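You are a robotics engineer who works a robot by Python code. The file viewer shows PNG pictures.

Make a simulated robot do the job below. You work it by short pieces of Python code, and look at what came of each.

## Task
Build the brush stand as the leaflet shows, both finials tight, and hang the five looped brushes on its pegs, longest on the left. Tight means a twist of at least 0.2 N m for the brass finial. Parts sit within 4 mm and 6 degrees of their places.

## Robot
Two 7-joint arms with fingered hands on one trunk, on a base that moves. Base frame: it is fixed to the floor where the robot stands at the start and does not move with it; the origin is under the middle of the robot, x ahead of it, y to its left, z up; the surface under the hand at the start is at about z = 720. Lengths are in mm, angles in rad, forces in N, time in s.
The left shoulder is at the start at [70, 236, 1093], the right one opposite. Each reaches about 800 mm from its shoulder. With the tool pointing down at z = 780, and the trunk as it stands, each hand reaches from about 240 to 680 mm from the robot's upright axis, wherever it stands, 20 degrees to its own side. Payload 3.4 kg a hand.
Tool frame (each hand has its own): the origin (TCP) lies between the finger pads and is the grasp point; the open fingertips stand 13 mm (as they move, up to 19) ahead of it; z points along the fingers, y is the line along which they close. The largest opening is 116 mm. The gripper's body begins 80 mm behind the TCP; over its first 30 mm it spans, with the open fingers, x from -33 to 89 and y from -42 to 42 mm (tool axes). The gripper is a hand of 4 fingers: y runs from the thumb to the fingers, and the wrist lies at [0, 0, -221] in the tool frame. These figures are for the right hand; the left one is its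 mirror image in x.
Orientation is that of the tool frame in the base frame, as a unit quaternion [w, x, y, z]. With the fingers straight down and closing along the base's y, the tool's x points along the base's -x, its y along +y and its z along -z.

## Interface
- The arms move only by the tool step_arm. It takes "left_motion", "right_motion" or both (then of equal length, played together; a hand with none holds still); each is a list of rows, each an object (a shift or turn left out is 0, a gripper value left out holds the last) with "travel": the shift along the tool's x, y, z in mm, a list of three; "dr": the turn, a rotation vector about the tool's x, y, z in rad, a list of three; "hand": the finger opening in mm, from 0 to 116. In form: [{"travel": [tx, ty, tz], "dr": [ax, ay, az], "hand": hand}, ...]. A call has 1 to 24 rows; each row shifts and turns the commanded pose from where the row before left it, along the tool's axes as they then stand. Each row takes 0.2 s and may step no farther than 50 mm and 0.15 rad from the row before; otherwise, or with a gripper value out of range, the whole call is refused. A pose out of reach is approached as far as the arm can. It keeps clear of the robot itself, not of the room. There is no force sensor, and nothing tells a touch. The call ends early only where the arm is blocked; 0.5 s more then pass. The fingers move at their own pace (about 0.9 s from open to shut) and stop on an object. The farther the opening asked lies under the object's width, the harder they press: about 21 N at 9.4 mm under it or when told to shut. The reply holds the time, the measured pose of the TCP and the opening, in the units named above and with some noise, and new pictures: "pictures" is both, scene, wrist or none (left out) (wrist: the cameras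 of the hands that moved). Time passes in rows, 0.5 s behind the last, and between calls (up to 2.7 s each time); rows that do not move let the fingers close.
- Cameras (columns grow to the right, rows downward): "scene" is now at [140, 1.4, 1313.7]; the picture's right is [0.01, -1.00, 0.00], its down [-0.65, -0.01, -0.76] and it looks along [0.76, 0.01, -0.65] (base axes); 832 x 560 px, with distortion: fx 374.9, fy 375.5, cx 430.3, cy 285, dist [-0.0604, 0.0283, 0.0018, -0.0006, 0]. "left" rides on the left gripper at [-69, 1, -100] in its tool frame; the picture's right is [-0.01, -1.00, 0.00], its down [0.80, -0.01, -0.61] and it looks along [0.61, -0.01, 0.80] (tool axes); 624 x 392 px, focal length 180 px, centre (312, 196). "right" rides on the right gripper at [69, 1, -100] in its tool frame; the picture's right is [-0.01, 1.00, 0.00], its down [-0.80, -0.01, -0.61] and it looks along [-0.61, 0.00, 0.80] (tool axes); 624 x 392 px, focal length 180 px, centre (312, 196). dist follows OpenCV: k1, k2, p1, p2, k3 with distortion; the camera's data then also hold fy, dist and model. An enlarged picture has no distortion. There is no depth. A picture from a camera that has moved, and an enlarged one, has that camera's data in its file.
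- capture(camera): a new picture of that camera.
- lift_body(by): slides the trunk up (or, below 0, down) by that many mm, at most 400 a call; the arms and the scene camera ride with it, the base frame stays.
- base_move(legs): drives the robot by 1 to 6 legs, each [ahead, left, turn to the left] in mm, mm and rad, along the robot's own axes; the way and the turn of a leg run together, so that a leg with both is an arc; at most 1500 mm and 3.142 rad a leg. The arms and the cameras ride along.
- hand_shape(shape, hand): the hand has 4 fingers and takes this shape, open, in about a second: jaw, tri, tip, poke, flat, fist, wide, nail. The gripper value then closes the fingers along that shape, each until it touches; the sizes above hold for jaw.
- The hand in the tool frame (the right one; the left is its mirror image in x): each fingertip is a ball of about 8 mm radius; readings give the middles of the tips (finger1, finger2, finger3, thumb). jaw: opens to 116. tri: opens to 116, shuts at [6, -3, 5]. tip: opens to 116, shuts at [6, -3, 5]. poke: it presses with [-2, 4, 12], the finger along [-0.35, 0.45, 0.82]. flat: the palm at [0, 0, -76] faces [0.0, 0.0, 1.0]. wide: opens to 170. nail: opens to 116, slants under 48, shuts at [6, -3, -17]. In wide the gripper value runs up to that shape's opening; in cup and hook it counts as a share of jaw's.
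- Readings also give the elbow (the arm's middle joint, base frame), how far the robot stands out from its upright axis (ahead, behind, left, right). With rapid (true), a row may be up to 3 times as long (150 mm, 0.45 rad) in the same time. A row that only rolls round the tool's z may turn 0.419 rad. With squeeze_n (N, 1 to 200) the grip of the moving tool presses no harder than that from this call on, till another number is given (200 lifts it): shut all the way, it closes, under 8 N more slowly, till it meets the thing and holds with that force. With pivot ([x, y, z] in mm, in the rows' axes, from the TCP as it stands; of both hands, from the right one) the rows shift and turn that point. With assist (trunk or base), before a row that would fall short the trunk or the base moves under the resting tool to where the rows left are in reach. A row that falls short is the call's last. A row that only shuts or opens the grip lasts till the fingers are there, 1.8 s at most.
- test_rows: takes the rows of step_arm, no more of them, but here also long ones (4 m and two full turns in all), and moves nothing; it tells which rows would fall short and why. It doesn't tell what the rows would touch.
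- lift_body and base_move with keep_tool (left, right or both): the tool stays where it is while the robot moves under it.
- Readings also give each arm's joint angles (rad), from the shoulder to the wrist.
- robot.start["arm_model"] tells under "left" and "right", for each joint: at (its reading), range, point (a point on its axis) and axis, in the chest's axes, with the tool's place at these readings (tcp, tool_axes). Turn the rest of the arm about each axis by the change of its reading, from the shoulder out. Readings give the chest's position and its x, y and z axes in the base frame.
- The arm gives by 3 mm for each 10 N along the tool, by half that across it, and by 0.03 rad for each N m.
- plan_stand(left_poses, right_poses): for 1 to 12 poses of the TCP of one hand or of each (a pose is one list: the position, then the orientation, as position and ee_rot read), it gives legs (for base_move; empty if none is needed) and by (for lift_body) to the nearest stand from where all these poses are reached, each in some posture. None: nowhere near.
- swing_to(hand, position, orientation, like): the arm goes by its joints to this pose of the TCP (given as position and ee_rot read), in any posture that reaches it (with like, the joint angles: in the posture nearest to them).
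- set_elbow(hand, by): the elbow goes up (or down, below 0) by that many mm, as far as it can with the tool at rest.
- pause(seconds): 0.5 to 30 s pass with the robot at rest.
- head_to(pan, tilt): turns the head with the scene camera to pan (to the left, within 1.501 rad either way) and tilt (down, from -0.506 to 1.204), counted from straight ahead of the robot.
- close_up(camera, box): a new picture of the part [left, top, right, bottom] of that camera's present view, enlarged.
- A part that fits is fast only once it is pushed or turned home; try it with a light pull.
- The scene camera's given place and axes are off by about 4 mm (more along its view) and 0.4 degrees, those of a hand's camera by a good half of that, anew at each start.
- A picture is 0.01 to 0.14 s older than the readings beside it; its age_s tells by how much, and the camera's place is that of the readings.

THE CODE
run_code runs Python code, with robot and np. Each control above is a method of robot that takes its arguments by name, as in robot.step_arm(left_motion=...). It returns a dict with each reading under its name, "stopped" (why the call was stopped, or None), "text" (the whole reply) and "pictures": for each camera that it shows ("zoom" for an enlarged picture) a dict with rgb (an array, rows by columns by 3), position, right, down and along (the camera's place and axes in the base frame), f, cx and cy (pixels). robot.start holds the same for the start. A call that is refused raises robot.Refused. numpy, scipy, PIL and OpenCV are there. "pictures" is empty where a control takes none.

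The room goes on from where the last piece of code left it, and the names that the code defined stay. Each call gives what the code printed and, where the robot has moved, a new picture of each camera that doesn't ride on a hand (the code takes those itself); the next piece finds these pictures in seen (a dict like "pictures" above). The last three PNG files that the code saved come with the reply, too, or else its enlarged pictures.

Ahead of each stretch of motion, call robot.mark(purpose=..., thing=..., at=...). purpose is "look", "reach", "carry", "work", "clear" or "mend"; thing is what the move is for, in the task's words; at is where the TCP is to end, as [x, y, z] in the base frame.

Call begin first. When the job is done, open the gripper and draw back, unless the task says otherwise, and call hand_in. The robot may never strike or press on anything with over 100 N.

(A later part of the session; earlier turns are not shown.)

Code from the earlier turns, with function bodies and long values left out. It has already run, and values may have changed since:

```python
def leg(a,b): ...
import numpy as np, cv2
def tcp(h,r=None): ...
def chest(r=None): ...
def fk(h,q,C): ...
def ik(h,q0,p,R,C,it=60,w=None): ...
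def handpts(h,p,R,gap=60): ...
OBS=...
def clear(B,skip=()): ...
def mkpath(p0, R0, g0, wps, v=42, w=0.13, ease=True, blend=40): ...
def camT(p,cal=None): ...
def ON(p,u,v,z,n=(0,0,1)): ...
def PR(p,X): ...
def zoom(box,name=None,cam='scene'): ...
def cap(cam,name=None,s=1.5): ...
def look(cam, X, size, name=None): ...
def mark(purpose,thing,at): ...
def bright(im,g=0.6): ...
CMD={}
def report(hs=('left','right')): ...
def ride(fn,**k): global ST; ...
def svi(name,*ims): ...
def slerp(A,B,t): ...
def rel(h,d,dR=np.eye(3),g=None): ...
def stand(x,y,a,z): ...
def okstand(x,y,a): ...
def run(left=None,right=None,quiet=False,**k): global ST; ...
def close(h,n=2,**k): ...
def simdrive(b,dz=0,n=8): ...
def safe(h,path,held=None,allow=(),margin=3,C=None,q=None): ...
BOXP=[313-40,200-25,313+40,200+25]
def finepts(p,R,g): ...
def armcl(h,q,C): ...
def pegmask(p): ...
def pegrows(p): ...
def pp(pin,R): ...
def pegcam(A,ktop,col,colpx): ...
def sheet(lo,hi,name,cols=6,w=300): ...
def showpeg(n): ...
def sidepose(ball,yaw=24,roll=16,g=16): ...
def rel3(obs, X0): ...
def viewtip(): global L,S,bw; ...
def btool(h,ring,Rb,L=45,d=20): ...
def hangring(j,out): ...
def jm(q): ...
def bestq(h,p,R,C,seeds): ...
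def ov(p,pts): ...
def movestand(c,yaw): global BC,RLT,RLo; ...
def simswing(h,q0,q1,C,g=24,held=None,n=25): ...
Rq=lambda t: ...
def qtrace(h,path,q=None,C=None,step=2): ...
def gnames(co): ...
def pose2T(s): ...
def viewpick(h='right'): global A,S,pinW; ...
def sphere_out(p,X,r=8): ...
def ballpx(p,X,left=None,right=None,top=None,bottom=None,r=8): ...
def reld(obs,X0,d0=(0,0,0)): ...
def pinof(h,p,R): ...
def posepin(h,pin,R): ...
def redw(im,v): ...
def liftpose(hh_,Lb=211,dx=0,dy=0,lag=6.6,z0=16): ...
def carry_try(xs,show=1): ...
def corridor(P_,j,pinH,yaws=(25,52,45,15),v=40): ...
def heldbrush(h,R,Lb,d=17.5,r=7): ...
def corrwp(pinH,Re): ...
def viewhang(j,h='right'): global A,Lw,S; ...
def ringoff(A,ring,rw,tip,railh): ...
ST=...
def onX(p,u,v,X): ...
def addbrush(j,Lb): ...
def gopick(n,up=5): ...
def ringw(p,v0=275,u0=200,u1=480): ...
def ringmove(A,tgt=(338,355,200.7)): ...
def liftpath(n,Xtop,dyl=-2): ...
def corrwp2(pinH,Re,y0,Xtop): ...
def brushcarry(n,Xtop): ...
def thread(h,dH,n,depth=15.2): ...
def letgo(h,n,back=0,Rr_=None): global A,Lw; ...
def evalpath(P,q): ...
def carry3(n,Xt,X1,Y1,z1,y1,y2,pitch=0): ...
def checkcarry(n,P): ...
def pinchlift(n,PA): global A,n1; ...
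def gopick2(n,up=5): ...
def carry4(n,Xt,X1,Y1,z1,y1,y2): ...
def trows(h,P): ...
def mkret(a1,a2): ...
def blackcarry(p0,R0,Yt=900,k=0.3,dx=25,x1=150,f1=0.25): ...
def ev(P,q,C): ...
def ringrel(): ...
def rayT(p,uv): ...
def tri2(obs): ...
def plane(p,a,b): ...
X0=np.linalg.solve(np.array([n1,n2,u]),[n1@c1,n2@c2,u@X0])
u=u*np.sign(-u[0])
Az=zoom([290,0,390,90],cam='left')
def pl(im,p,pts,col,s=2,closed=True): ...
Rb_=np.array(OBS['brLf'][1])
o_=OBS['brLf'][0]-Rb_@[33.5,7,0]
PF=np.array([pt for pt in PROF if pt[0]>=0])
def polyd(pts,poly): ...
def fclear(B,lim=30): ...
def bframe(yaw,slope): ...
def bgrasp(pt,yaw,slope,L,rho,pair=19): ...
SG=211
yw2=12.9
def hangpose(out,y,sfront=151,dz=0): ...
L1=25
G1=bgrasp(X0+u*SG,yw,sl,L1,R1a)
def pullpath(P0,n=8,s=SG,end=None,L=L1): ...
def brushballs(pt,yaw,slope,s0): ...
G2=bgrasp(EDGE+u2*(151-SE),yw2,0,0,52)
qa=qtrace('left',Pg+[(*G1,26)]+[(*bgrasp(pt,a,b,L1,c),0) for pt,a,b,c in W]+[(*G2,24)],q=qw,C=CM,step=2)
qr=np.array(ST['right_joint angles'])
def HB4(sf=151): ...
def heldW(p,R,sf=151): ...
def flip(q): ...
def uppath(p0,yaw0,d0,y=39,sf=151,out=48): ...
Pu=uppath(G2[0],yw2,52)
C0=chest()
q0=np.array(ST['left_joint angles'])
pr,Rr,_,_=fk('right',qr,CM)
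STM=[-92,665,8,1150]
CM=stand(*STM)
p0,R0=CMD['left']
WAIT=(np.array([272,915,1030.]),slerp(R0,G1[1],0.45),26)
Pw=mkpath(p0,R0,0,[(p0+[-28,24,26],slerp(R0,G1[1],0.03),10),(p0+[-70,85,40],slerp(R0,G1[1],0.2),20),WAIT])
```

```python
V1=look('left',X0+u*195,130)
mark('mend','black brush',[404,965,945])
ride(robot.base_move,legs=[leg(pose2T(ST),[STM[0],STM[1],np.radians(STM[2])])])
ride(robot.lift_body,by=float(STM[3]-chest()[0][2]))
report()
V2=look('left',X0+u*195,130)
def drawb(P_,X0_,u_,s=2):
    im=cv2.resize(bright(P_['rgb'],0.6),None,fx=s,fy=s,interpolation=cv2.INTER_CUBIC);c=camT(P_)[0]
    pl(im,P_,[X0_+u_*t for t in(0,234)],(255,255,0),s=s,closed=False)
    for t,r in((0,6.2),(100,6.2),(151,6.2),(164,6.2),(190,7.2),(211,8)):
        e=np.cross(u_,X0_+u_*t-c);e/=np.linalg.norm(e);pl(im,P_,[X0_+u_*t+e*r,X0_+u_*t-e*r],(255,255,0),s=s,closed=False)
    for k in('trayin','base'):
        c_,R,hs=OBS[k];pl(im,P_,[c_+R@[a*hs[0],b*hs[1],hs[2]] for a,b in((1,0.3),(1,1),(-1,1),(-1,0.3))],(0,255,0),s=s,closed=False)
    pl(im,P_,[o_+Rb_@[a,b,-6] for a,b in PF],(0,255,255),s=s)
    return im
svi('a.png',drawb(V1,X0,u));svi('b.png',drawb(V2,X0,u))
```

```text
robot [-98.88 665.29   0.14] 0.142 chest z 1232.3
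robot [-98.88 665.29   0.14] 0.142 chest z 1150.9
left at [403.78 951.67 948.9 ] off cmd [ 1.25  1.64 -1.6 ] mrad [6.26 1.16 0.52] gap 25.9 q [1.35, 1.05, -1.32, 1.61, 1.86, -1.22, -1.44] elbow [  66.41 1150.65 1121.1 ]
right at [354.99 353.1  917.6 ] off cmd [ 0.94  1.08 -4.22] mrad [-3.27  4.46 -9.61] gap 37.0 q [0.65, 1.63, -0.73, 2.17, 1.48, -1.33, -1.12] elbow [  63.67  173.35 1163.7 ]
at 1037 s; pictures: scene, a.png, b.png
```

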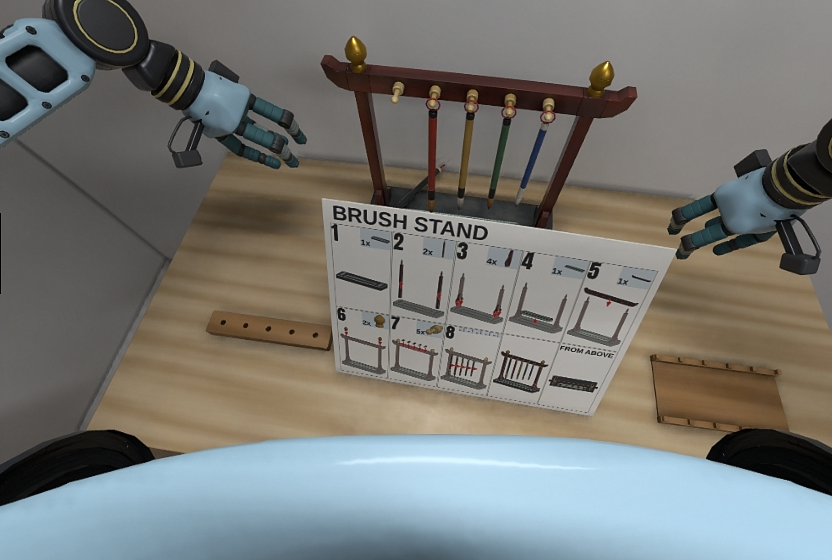

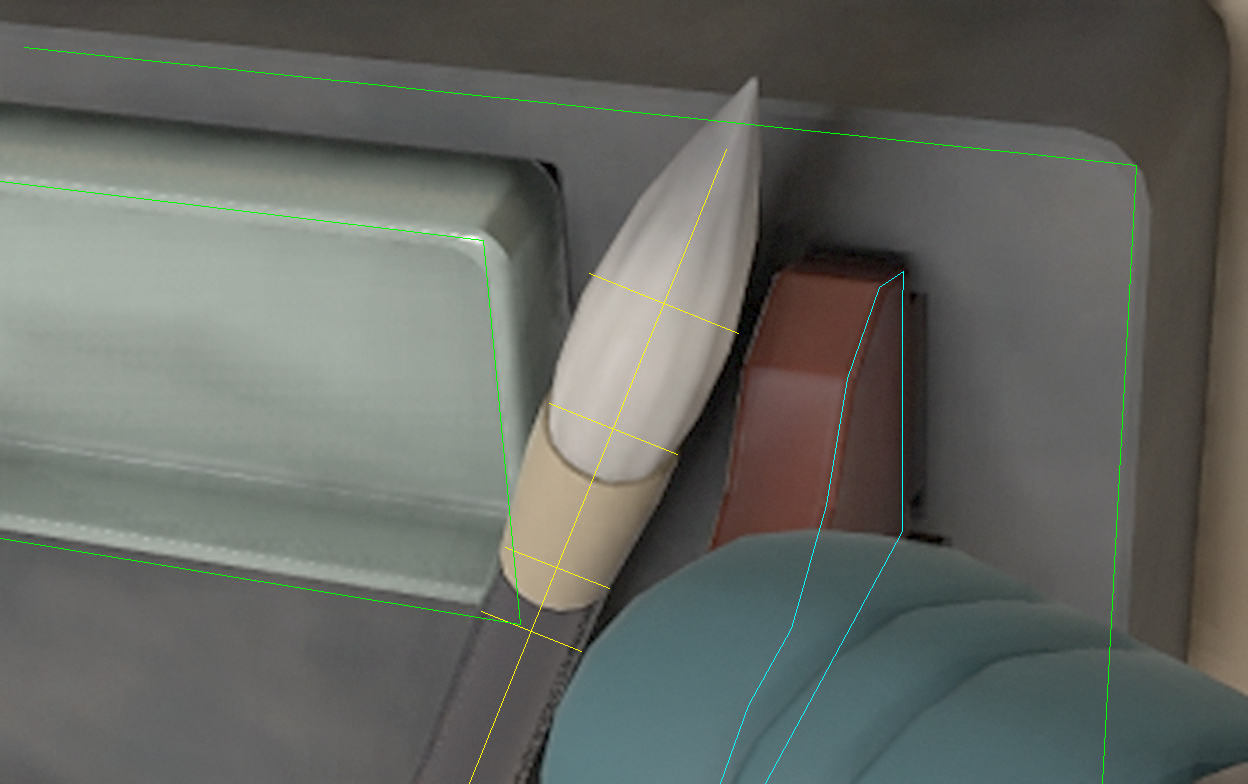

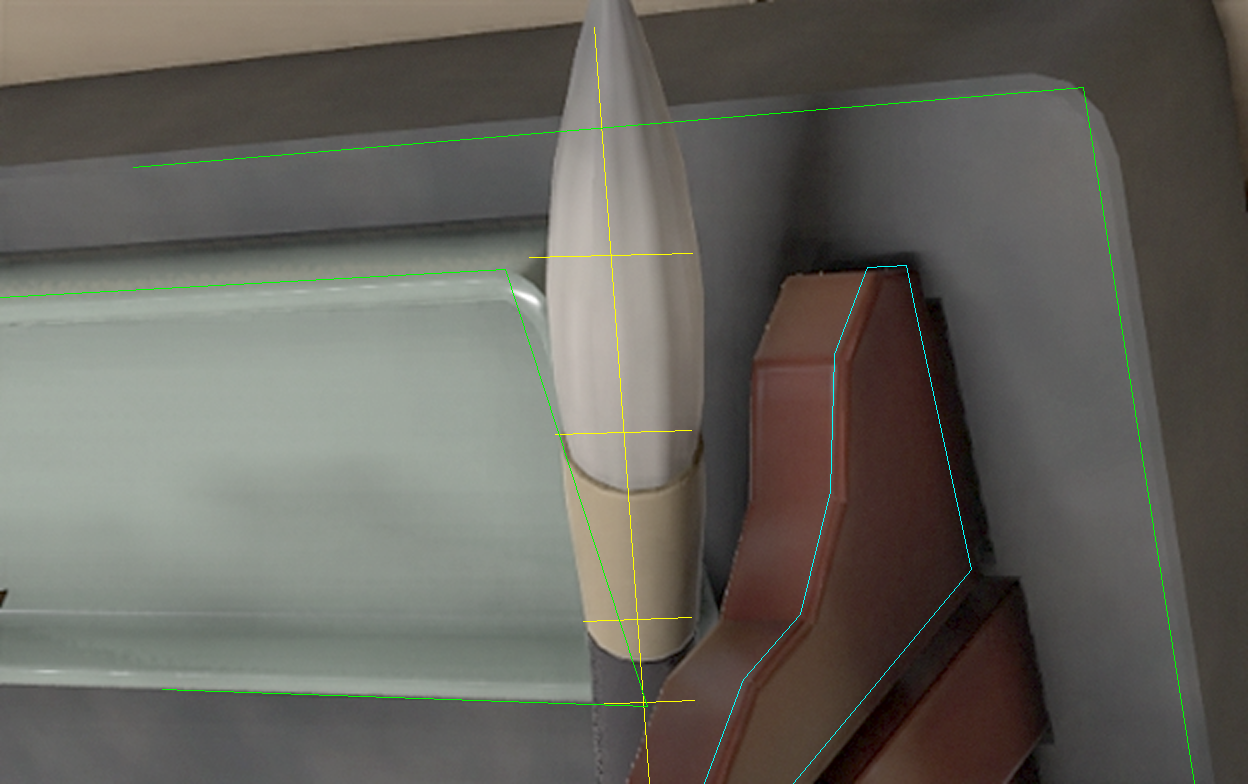

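```python
OBS['base']=(OBS['base'][0],OBS['base'][1],[60.5,181,15])
p0,R0=CMD['left']
Pg=mkpath(p0,R0,26,[(G1[0]-100*G1[1][:,2]+[0,0,18],G1[1],26),(G1[0]-32*G1[1][:,2]+[-2,0,2],G1[1],26)])
for p,R,g in Pg: print(fclear(finepts(p,R,g),25),end=' ')
safe('left',Pg)
mark('mend','black brush',G1[0])
run(left=Pg)
V3=zoom([262,150,362,250],cam='left');svi('a.png',drawb(V3,X0,u));Lw=cap('left');svi('b.png',bright(Lw['rgb'],0.6))
pinW=pinof('left',*tcp('left'));print(pinW,PR(V3,np.array([pinW,X0+u*SG])),V3['f'],V3['cx'],V3['cy'],ST['left_fingertips'])
```

```text
{} {} {} {} {} {} {} {'base': 23.4, 'bracket': 24.3} left 8 rows; ik err 0.2 q [0.98, 0.66, -1.32, 1.01, 2.31, -1.26, -1.82] q2max 1.03 elbow [ 113.92 1080.86 1028.29] {'hand-base': (23, 7), 'hand-brLf': (27, 7), 'hand-buLf': (20, 7)}
left at [389.73 862.86 796.  ] off cmd [ 1.36  0.02 -4.93] mrad [5.61 1.96 3.22] gap 25.9 q [0.97, 0.67, -1.3, 1.02, 2.3, -1.26, -1.81] elbow [ 113.13 1084.96 1025.1 ]
[408.53 857.82 793.92] [[307.76 192.55]
 [296.17 111.2 ]] 703.7 312.0 180.3 [[-19.1, 21.5, 5.4], [18.5, 21.0, 4.5], [19.9, -20.9, 4.9], [-18.1, -21.7, 5.2]]
at 1039 s; pictures: scene, a.png, b.png
```

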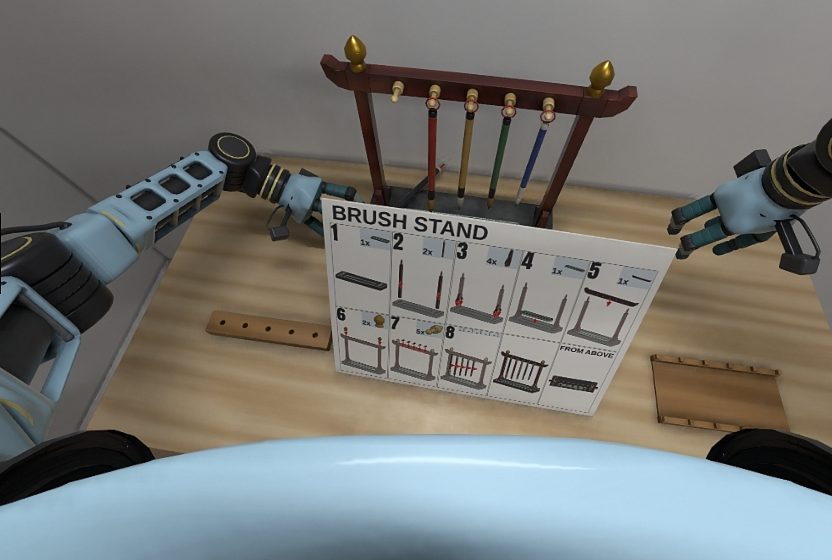

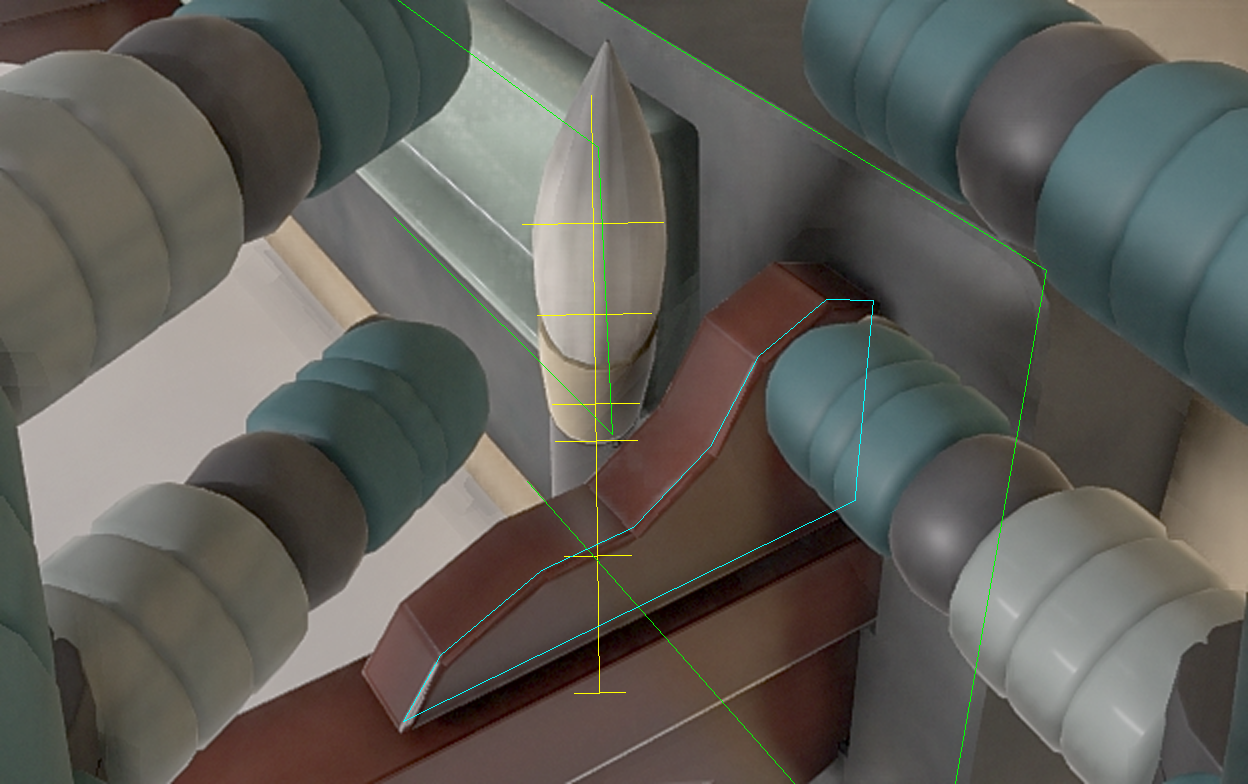

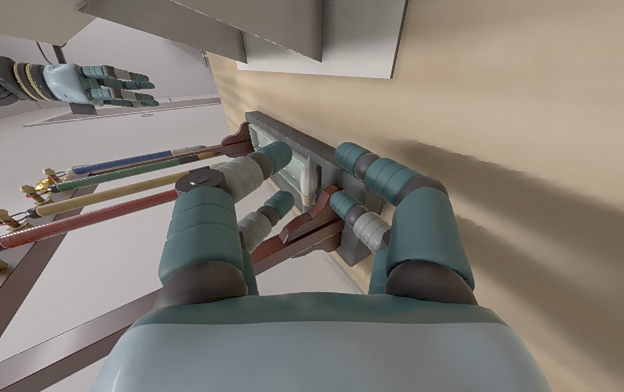

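```python
h2=lambda a,b:((a+0.5)/2-0.5,(b+0.5)/2-0.5)
Tp,e1=tri2([(V1,h2(755,77)),(V3,h2(607,40))]);Fp,e2=tri2([(V1,h2(608,437)),(V2,h2(632,443)),(V3,h2(598,322)),(Az,h2(638,355))])
print(Tp,e1,(Tp-X0)@u,Tp-X0-u*((Tp-X0)@u));print(Fp,e2,(Fp-X0)@u,Fp-X0-u*((Fp-X0)@u))
TU=Fp+(Tp-Fp)/np.linalg.norm(Tp-Fp)*21
c,M=camT(V3);tc=M.T@(TU-c);print('tuft in cam',tc,'px',PR(V3,TU[None])*2,'dia',66.5*tc[2]/V3['f'])
for V,wpx in((V1,165/2),(V2,157/2)): print(wpx*(camT(V)[1].T@(TU-camT(V)[0]))[2]/V['f'])
# put the tuft on the measured image line
tc[0]=(h2(600,0)[0]-V3['cx'])/V3['f']*tc[2]
pc=np.array([(313.5-V3['cx'])/V3['f'],(201.5-V3['cy'])/V3['f'],1])*136.5
d=M@(tc-pc);print('move',d,'tool',tcp('left')[1].T@d,'vs model',X0+u*SG-pinW)
```

```text
[380.61 843.14 784.16] [0.3, 0.3] 241.32135037821342 [-0.41  0.05 -1.93]
[427.98 821.73 775.21] [0.7, 0.3, 0.2, 0.4] 188.60521268692264 [ 0.11  0.37 -0.28]
tuft in cam [ -2.68 -15.29 160.85] px [[600.52 226.79]] dia 15.200279989486669
16.508734834040546
15.575076001577806
move [ -1.84 -27.9  -14.04] tool [-0.59  3.05 31.13] vs model [ -0.56 -27.23 -13.93]
at 1039 s; pictures: none, as the robot has not moved
```

```python
d=np.array([-1.6,-27.7,-14.0]);pm,Rm=tcp('left')
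P=[rel('left',d*f+e,g=g) for f,e,g in((0.4,np.array([-1.5,0,1.5]),25),(0.75,np.array([-1,0,1]),23),(0.94,0,23),(1,0,22))]
for p,R,g in P: print(fclear(finepts(p+pm-CMD['left'][0],Rm,g),12))
mark('mend','black brush',P[-1][0])
run(left=P,quiet=True)
A0=zoom(BOXP,cam='left')
close('left',squeeze_n=5)
A=zoom(BOXP,cam='left');svi('a.png',bright(A0['rgb'],0.65),bright(A['rgb'],0.65));pinW=pinof('left',*tcp('left'));print(pinW,TU,ST['left_fingertips'])
S=look('scene',[540,770,760],170);svi('b.png',drawb(S,X0,u,1))
```

```text
{}
{'base': 10.2, 'bracket': 7.9}
{'base': 6.6, 'bracket': 5.5}
{'base': 6.2, 'bracket': 5.4}
left at [388.4 837.3 783.1] off cmd [ 1.63  2.16 -3.83] mrad [6.11 1.13 1.78] gap 2.7 q [0.94, 0.62, -1.3, 1.03, 2.27, -1.2, -1.8] elbow [ 119.86 1074.06 1014.1 ]
[407.2  832.23 781.04] [409.12 830.25 778.77] [[-19.4, 5.3, 4.0], [19.8, 11.4, 4.9], [19.3, -14.9, 5.0], [-18.1, -5.3, 3.3]]
at 1043 s; pictures: scene, a.png, b.png
```

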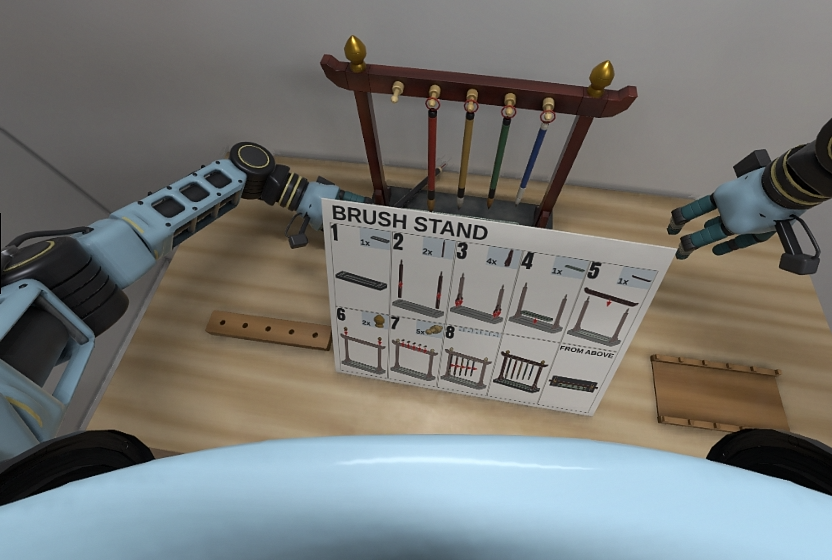

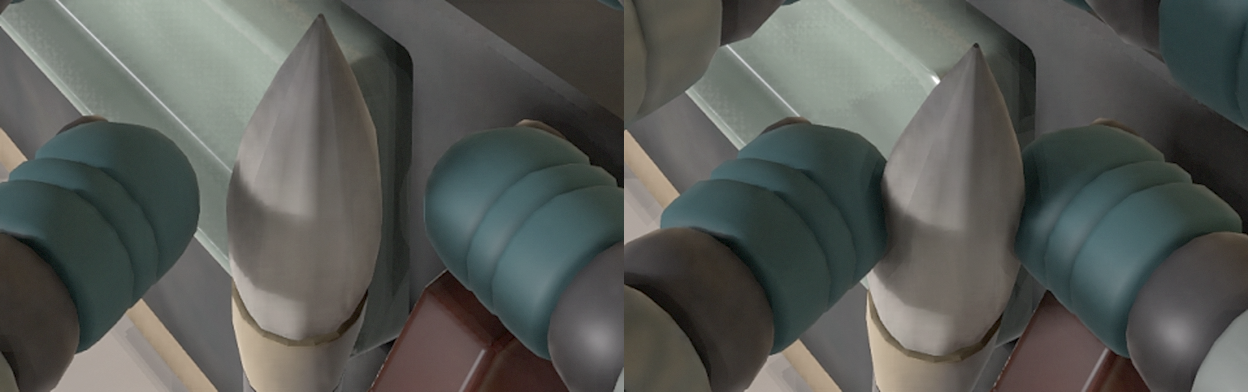

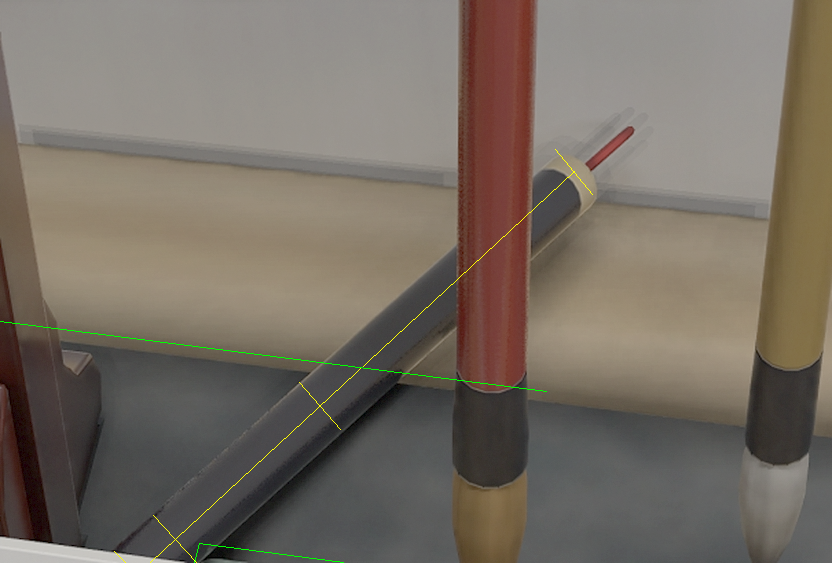

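```python
SG=209.6;SE=137;EDGE=np.array([404.8,825.0,755.9]);yw2=12.4;u2=bframe(12.9,0)[0]
off=np.array([1.4,1.8,-3.6]);P0=pinof('left',*CMD['left'])+off;print(P0)
W=pullpath(P0,n=10,s=SG,end=EDGE+u2*(SG-SE))
P=[]
for pt,a,b,c in W:
    p,R=bgrasp(pt,a,b,L1,c);P.append((p-off,R,0));print(pt.round(1),'brush',fclear(brushballs(pt,a+0.6,b-0.5*(b>1),SG),5),'hand',fclear(finepts(p,R,14),15))
trows('left',P)
mark('mend','black brush',P[-1][0])
run(left=P,squeeze_n=6)
A=zoom(BOXP,cam='left');V4=zoom([242,130,382,270],cam='left');pinW=pinof('left',*tcp('left'));print(pinW,ST['left_fingertips'])
X2=EDGE-u2*SE
svi('a.png',bright(A['rgb'],0.65));svi('c.png',drawb(V4,X2,u2))
S=look('scene',[500,800,760],130);svi('b.png',drawb(S,X2,u2,1))
```

```text
[406.96 831.82 781.32]
[404.9 832.1 782. ] brush {'wall': 1.8, 'base': 0.8, 'trayin': 0.2} hand {'base': 11.7, 'bracket': 9.3}
[399.4 832.8 783.7] brush {'base': 3.1, 'trayin': 1.5} hand {'base': 14.2}
[391.2 833.9 785.8] brush {'trayin': 3.5} hand {}
[381.3 835.1 787.1] brush {} hand {}
[370.5 836.5 779.7] brush {'trayin': 1.4} hand {}
[359.7 837.9 771.5] brush {'base': 3.2, 'trayin': 1.6, 'bracket': 4.7} hand {}
[349.8 839.2 764.5] brush {'base': 1.3, 'trayin': 4.1, 'bracket': 3.3} hand {'plate': 15.0}
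[341.6 840.2 760. ] brush {'base': 1.4, 'trayin': 3.3, 'bracket': 3.9} hand {'table': 11.4, 'plate': 9.9}
[336.1 840.9 757. ] brush {'base': 0.0, 'trayin': 2.9, 'bracket': 4.3} hand {'table': 8.1, 'plate': 6.8}
[334.  841.2 755.9] brush {'base': 0.2, 'trayin': 2.6, 'bracket': 4.6} hand {'table': 6.9, 'plate': 5.7}
every row is in reach
left fingertips at the last pose, as now bent (base frame): [[1285.0, 176.0, 744.0], [1295.0, 143.0, 760.0], [1317.0, 148.0, 750.0], [1296.0, 178.0, 740.0]]
left at [315.   844.37 753.1 ] off cmd [ 1.46  2.39 -2.98] mrad [ 4.45  3.79 -0.73] gap 2.7 q [1.03, 1.03, -1.66, 1.96, 1.14, -0.58, -0.83] elbow [  49.94 1145.27 1062.6 ]
[334.11 841.77 756.43] [[-19.4, 5.3, 4.0], [19.8, 11.4, 4.9], [19.3, -14.9, 5.0], [-18.1, -5.3, 3.3]]
at 1045 s; pictures: scene, a.png, c.png, b.png
```

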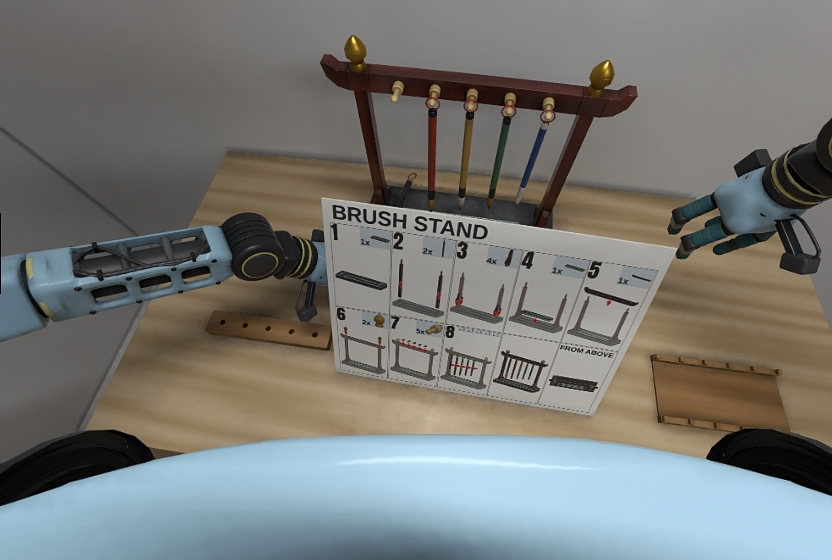

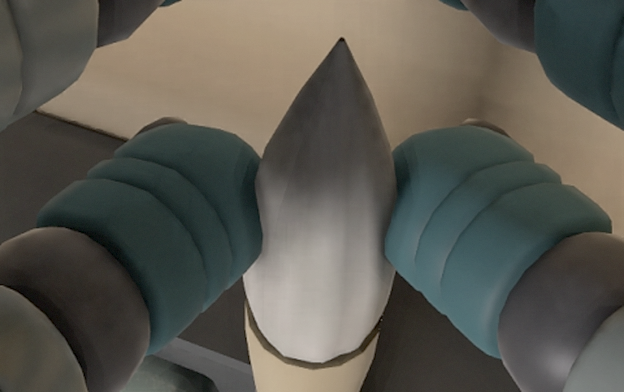

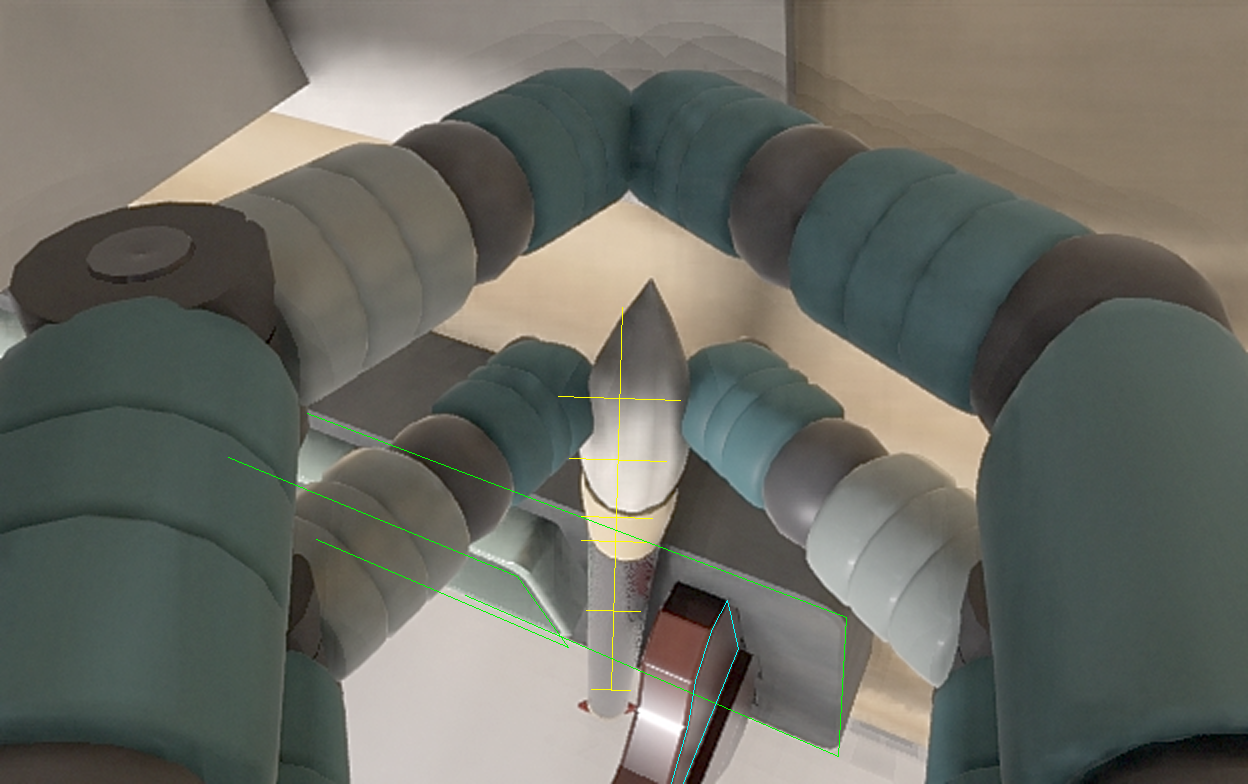

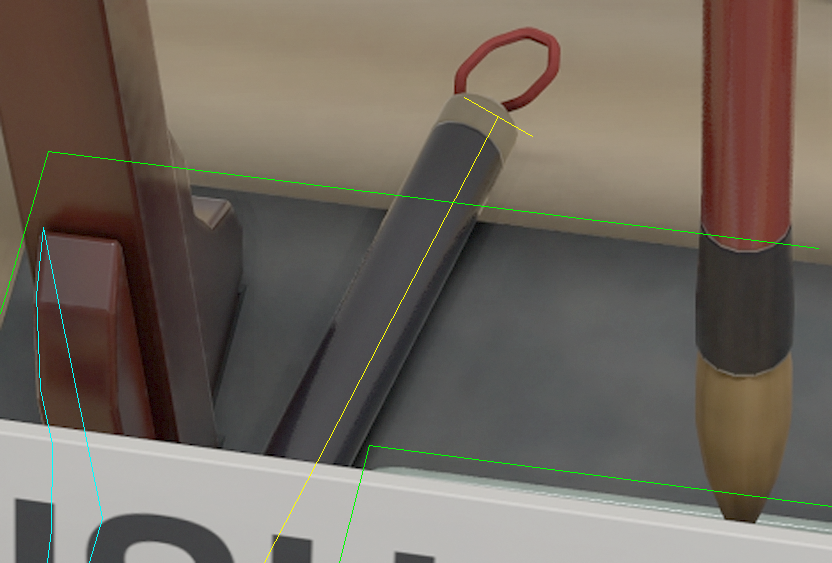

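```python
mark('mend','black brush',CMD['left'][0]+[0,0,2])
run(left=[rel('left',[0,-0.5,1.7]),rel('left',[0,-0.5,2.0],g=28),rel('left',[0,-0.5,2.0],g=28)],squeeze_n=6)
V4=zoom([262,150,362,270],cam='left');print(ST['left_fingertips'],V4['f'],V4['cx'],V4['cy'])
svi('c.png',drawb(V4,X2,u2))
S=look('scene',X2+u2*15,70);im=drawb(S,X2,u2,1);uu,l,w=bframe(12.9,0)
for ang,col in((10,(0,255,0)),(20,(255,255,0)),(30,(0,255,255))):
    v=np.cos(np.radians(ang))*l-np.sin(np.radians(ang))*w
    pl(im,S,[X2-8.7*u2+8.65*(np.cos(a)*u2+np.sin(a)*v) for a in np.arange(8)*np.pi/4],col,s=1)
svi('b.png',im)
```

```text
left at [314.34 843.24 752.9 ] off cmd [ 0.81  1.77 -5.18] mrad [ 4.45  3.79 -0.73] gap 27.6 q [1.03, 1.03, -1.66, 1.96, 1.14, -0.59, -0.83] elbow [  48.9  1146.33 1062.3 ]
[[-19.8, 22.2, 6.3], [18.1, 21.9, 4.0], [19.5, -21.9, 4.6], [-17.6, -22.1, 5.5]] 586.4 312.0 150.3
at 1046 s; pictures: scene, c.png, b.png
```

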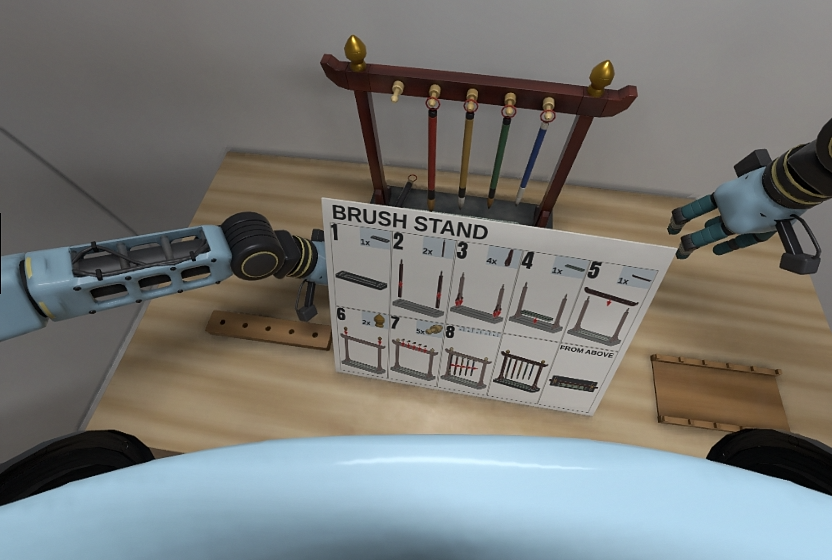

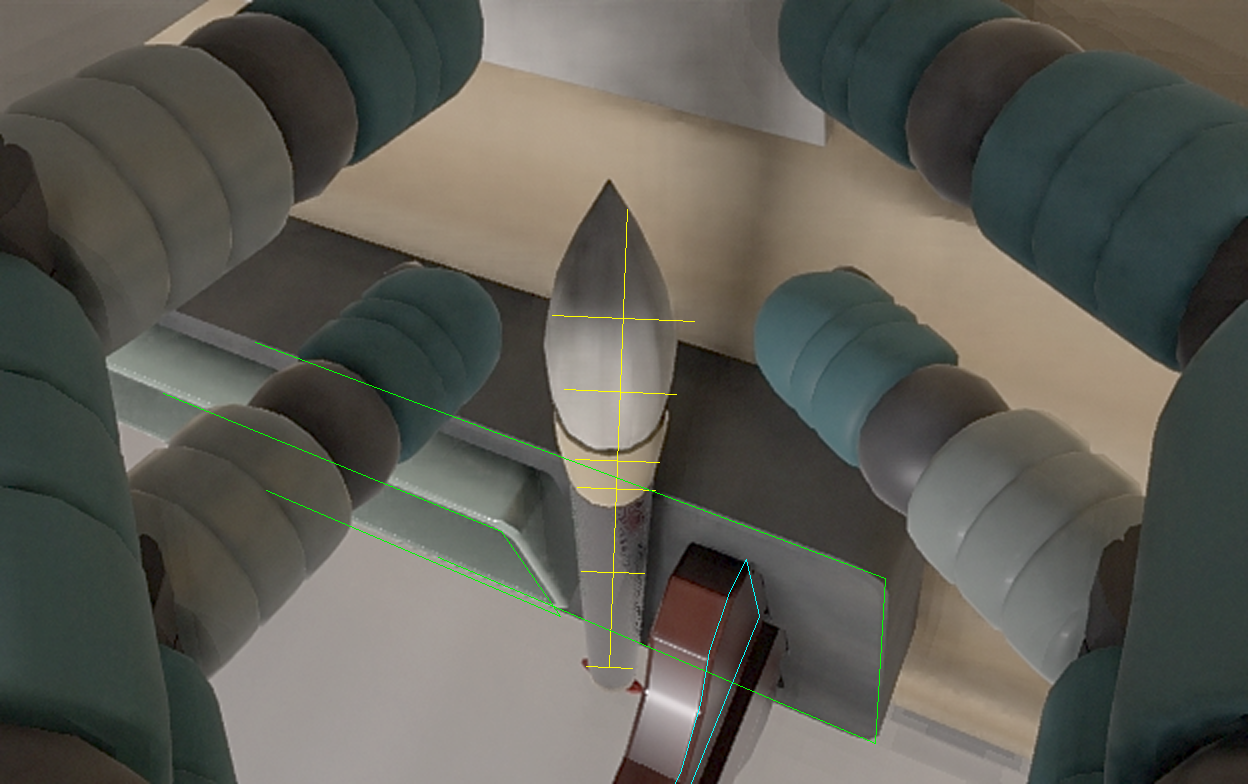

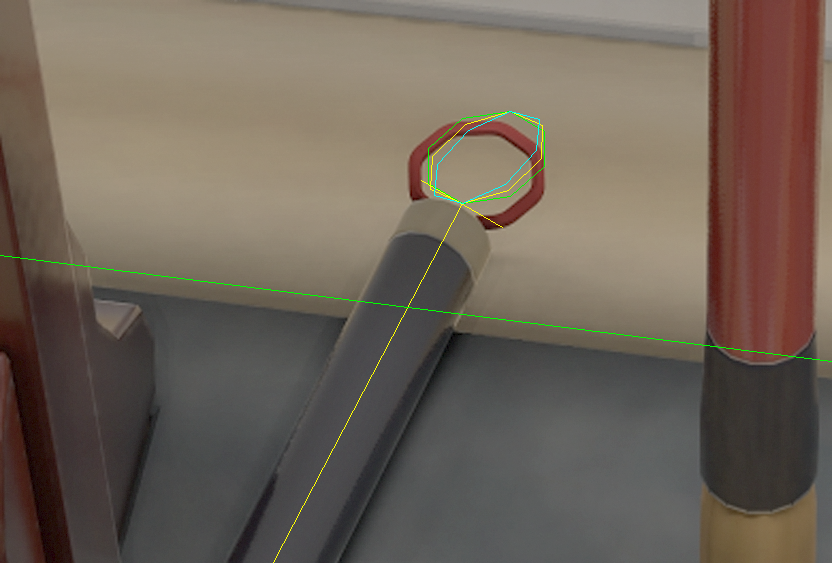

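```python
S=look('scene',X2+u2*15,70);V5=look('left',X2-8.7*u2,50);V6=zoom([262,150,362,270],cam='left')
def redmask(P_):
    im=cv2.GaussianBlur(P_['rgb'].astype(np.float32),(0,0),0.8);return (im[...,0]-im[...,1])/np.maximum(im[...,0],1)>0.42
m=redmask(S);m[:,650:]=False;m[:,:300]=False;m[300:]=False;ys,xs=np.nonzero(m);px=np.c_[xs,ys][::5]
from scipy.optimize import least_squares
def ringpts(c,ang,yaw=12.9):
    uu,l,w=bframe(yaw,0);v=np.cos(np.radians(ang))*l-np.sin(np.radians(ang))*w
    V=np.array([c+8.65*(np.cos(a)*uu+np.sin(a)*v) for a in np.arange(9)*np.pi/4]);return np.vstack([np.linspace(a,b,25) for a,b in zip(V[:-1],V[1:])])
def res(x): 
    q=PR(S,ringpts(np.array([x[0],x[1],755.9]),x[2]));return np.min(np.linalg.norm(px[:,None]-q[None],axis=2),axis=1)
r=least_squares(res,[*(X2-8.7*u2)[:2],0],diff_step=None,x_scale=[1,1,5]);print(r.x,X2-8.7*u2)
im=cv2.resize(bright(V5['rgb'],0.6),None,fx=2,fy=2)
for ang,col in((-10,(0,255,0)),(0,(255,255,0)),(10,(0,255,255))):
    uu,l,w=bframe(12.9,0);v=np.cos(np.radians(ang))*l-np.sin(np.radians(ang))*w;c=np.r_[r.x[:2],755.9];pl(im,V5,[c-v*12,c+v*12],col,closed=False)
svi('a.png',im)
for uv,s in((h2(609,180),241.3),(h2(612,408),188.6)): print(ON(V6,*uv,755.9),X2+u2*s)
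```

```text
[543.74 793.25  -2.9 ] [546.82 792.47 755.9 ]
[306.22 845.6  755.9 ] [303.13 848.28 755.9 ]
[359.41 834.33 755.9 ] [354.5  836.52 755.9 ]
at 1046 s; pictures: a.png
```

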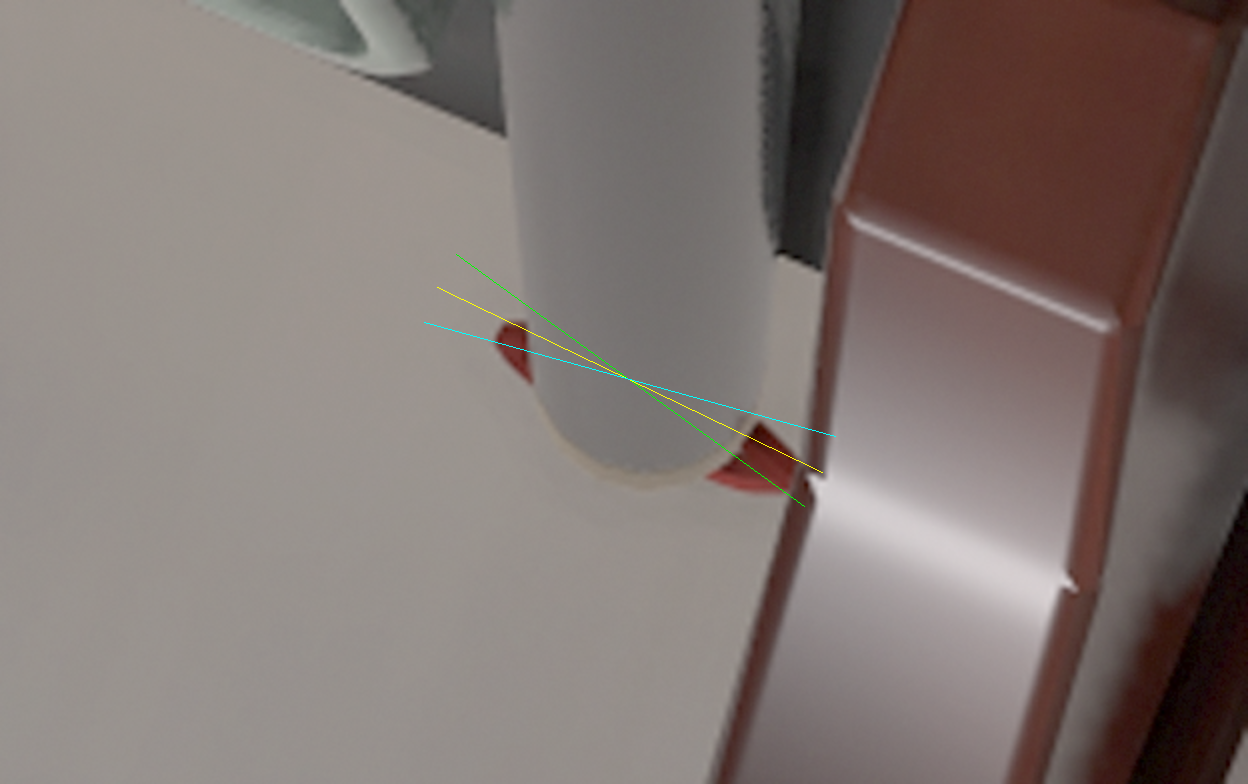

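```python
yw2=12.3;u2=bframe(yw2,0)[0];EDGE=np.array([404.8,824.1,755.9]);SE=135;X2=EDGE-u2*SE;SF=154;D2=37
G2=bgrasp(X2+u2*SF,yw2,0,0,D2);off=np.array([1.2,1.9,-4.3])
pn0=pinof('left',*CMD['left'])+off;P=[]
for t in np.linspace(0,1,7)[1:]:
    e=t*t*(3-2*t)*0.6+t*0.4;p,R=bgrasp(pn0+(X2+u2*SF-pn0)*e+[0,0,3*np.sin(np.pi*e)],yw2,0,25*(1-e),25+(D2-25)*e);g=30 if t<0.9 else 27
    B=finepts(p,R,g);bb=brushballs(X2,yw2,0,0);dd=(np.linalg.norm(B[:,None,:3]-bb[None,:,:3],axis=2)-B[:,None,3]-bb[None,:,3]).min()
    print(fclear(B,15),round(dd,1));P.append((p-off,R,g))
trows('left',P)
mark('mend','black brush',P[-1][0])
run(left=P)
V7=zoom([252,110,372,250],cam='left');print(ST['left_fingertips'],V7['f'],V7['cx'],V7['cy'],pinof('left',*tcp('left')),X2+u2*SF)
svi('c.png',drawb(V7,X2,u2))
```

```text
{'table': 6.9, 'plate': 7.9} 6.8
{'table': 9.9, 'plate': 10.0} 6.8
{'table': 12.5, 'plate': 11.9} 6.8
{'table': 13.8, 'plate': 13.0} 5.6
{'table': 14.0, 'base': 10.4} 6.4
{'table': 14.8, 'base': 3.7} 5.8
every row is in reach
left fingertips at the last pose, as now bent (base frame): [[1289.0, 125.0, 769.0], [1299.0, 88.0, 770.0], [1333.0, 97.0, 744.0], [1324.0, 132.0, 743.0]]
left at [370.05 835.38 758.7 ] off cmd [ 2.98  2.32 -5.25] mrad [3.38 2.9  0.55] gap 27.1 q [1.13, 0.63, -1.55, 1.23, 2.0, -1.13, -1.56] elbow [ 136.   1074.83 1048.2 ]
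[[-19.2, 21.3, 5.6], [18.1, 21.9, 4.0], [19.5, -21.9, 4.6], [-18.4, -20.8, 5.0]] 502.6 312.0 240.8 [388.   828.59 754.87] [386.24 828.15 755.9 ]
at 1048 s; pictures: scene, c.png
```

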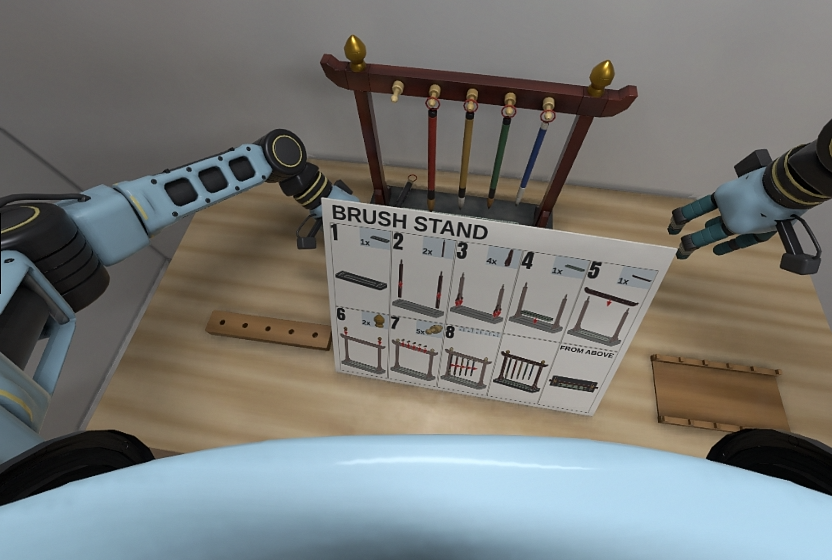

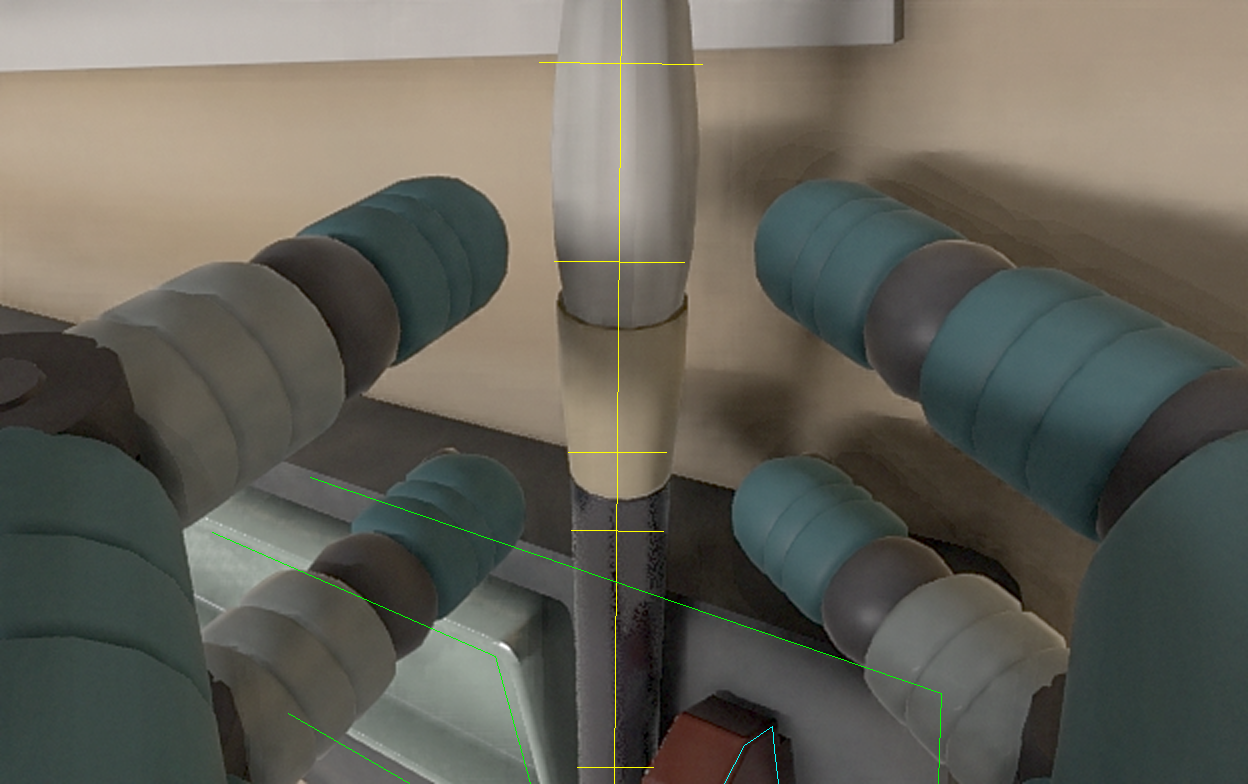

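```python
def camnom(p,R):
    M=R@np.array([[-0.01,-1,0],[0.80,-0.01,-0.61],[0.61,-0.01,0.80]]).T;return p+R@[-69,1,-100],M
F1,e=tri2([(V6,h2(611,410)),(V7,h2(623,294))]);F2,e2=tri2([(V6,h2(612,474)),(V7,h2(622,477))]);print(F1,e,F2,e2,np.linalg.norm(F1-F2))
c,M=camT(V7);toc=lambda X:M.T@(X-c)
pt=lambda uv,D:np.array([(uv[0]-V7['cx'])/V7['f'],(uv[1]-V7['cy'])/V7['f'],1])*D
bf=pt(h2(628.5,513),136.8);br=pt(h2(631.5,246),114)
print('ball pairs dist',np.linalg.norm(bf-br),'sep front',(733-524)/2*136.8/V7['f']+16,'rear',(755-508)/2*114/V7['f']+16,'ball r',(513-454)/2*136.8/V7['f'])
ex=(bf-br)/np.linalg.norm(bf-br);ey=-np.array([1,0,0.]);ey-=ex*(ex@ey);ey/=np.linalg.norm(ey);ez=np.cross(ex,ey);E=np.c_[ex,ey,ez]
for F in(F1,F2): print('rel front pair (tool)',E.T@(toc(F)-bf))
for nm,wpx,dia,uv in(('ferrule end',130,14.5,(623,294)),('handle',96.5,12.4,(620,530)),('tuft',148,15.7,(626,160))):
    print(nm,E.T@(pt(h2(*uv),dia*V7['f']*2/wpx)-bf))
```

```text
[353.99 836.92 758.1 ] [0.5, 0.5] [378.95 831.38 757.7 ] [0.4, 0.4] 25.570780215879278
ball pairs dist 38.46752433104532 sep front 44.44329486669319 rear 44.01233585356148 ball r 8.029446876243535
rel front pair (tool) [-35.42   1.4   -6.12]
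rel front pair (tool) [-9.86  1.33 -5.3 ]
ferrule end [-34.91   0.94  -4.95]
handle [-2.95  1.14 -7.3 ]
tuft [-48.78   0.7   -1.55]
at 1048 s; pictures: none, as the robot has not moved
```

```python
R=CMD['left'][1];d=R@[-0.5,1.2,-3.8]
mark('mend','black brush',CMD['left'][0]+d)
run(left=[rel('left',d,g=24),rel('left',d,g=22)],quiet=True)
Va=zoom([252,110,372,250],cam='left');print(pinof('left',*tcp('left')))
close('left',squeeze_n=8)
Vb=zoom([252,110,372,250],cam='left');print(ST['left_fingertips'],pinof('left',*tcp('left')))
svi('c.png',bright(Va['rgb'],0.6)[:,150:480],bright(Vb['rgb'],0.6)[:,150:480])
S=look('scene',X2+u2*15,70);svi('b.png',drawb(S,X2,u2,1))
```

```text
[386.32 829.01 758.09]
left at [368.34 835.98 762.  ] off cmd [ 1.47  1.52 -5.71] mrad [ 6.2   1.46 -0.83] gap 0.0 q [1.13, 0.64, -1.55, 1.25, 1.99, -1.13, -1.55] elbow [ 132.53 1079.38 1050.1 ]
[[-19.2, 6.9, 5.5], [18.9, 6.7, 3.2], [19.3, -3.9, 4.5], [-17.8, -5.4, 4.5]] [386.29 829.18 758.18]
at 1051 s; pictures: scene, c.png, b.png
```

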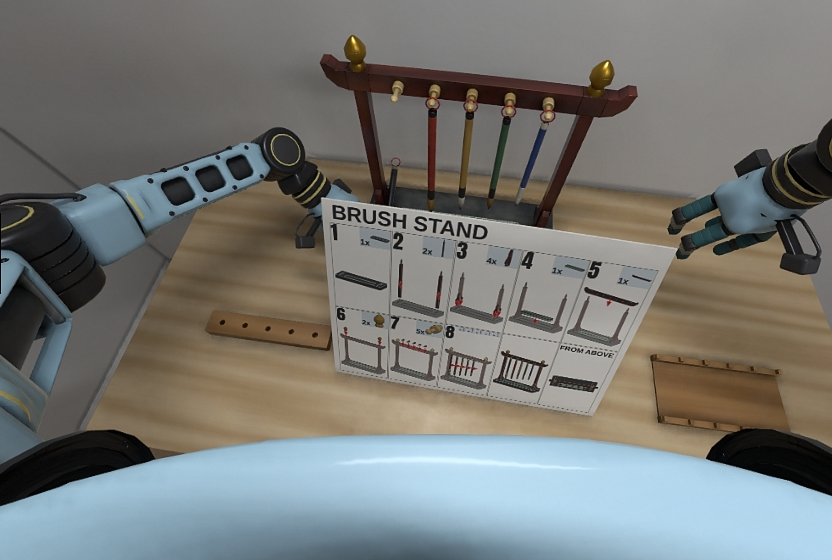

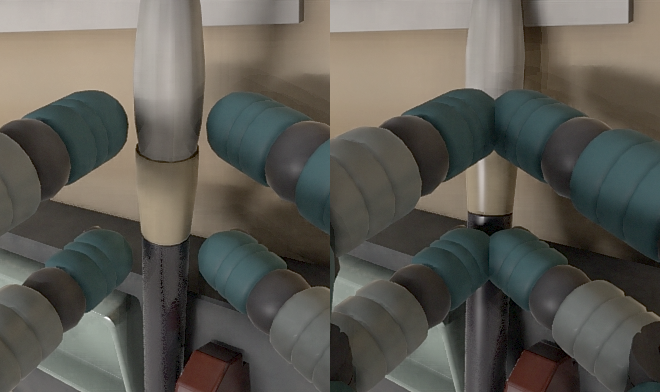

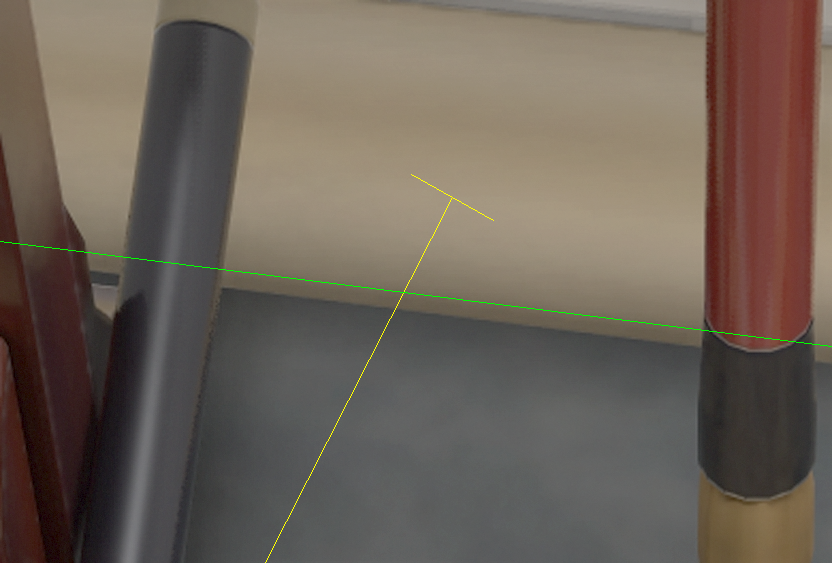

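```python
Vc=zoom([232,80,392,290],cam='left');svi('c.png',drawb(Vc,X2,u2))
S=look('scene',[500,815,785],150);svi('b.png',drawb(S,X2,u2,1))
svi('a.png',cv2.resize(bright(Va['rgb'],0.6),None,fx=2,fy=2,interpolation=cv2.INTER_CUBIC))
print(Vc['f'],Vc['cx'],Vc['cy'])
```

```text
335.1 312.0 216.5
at 1051 s; pictures: c.png, b.png, a.png
```

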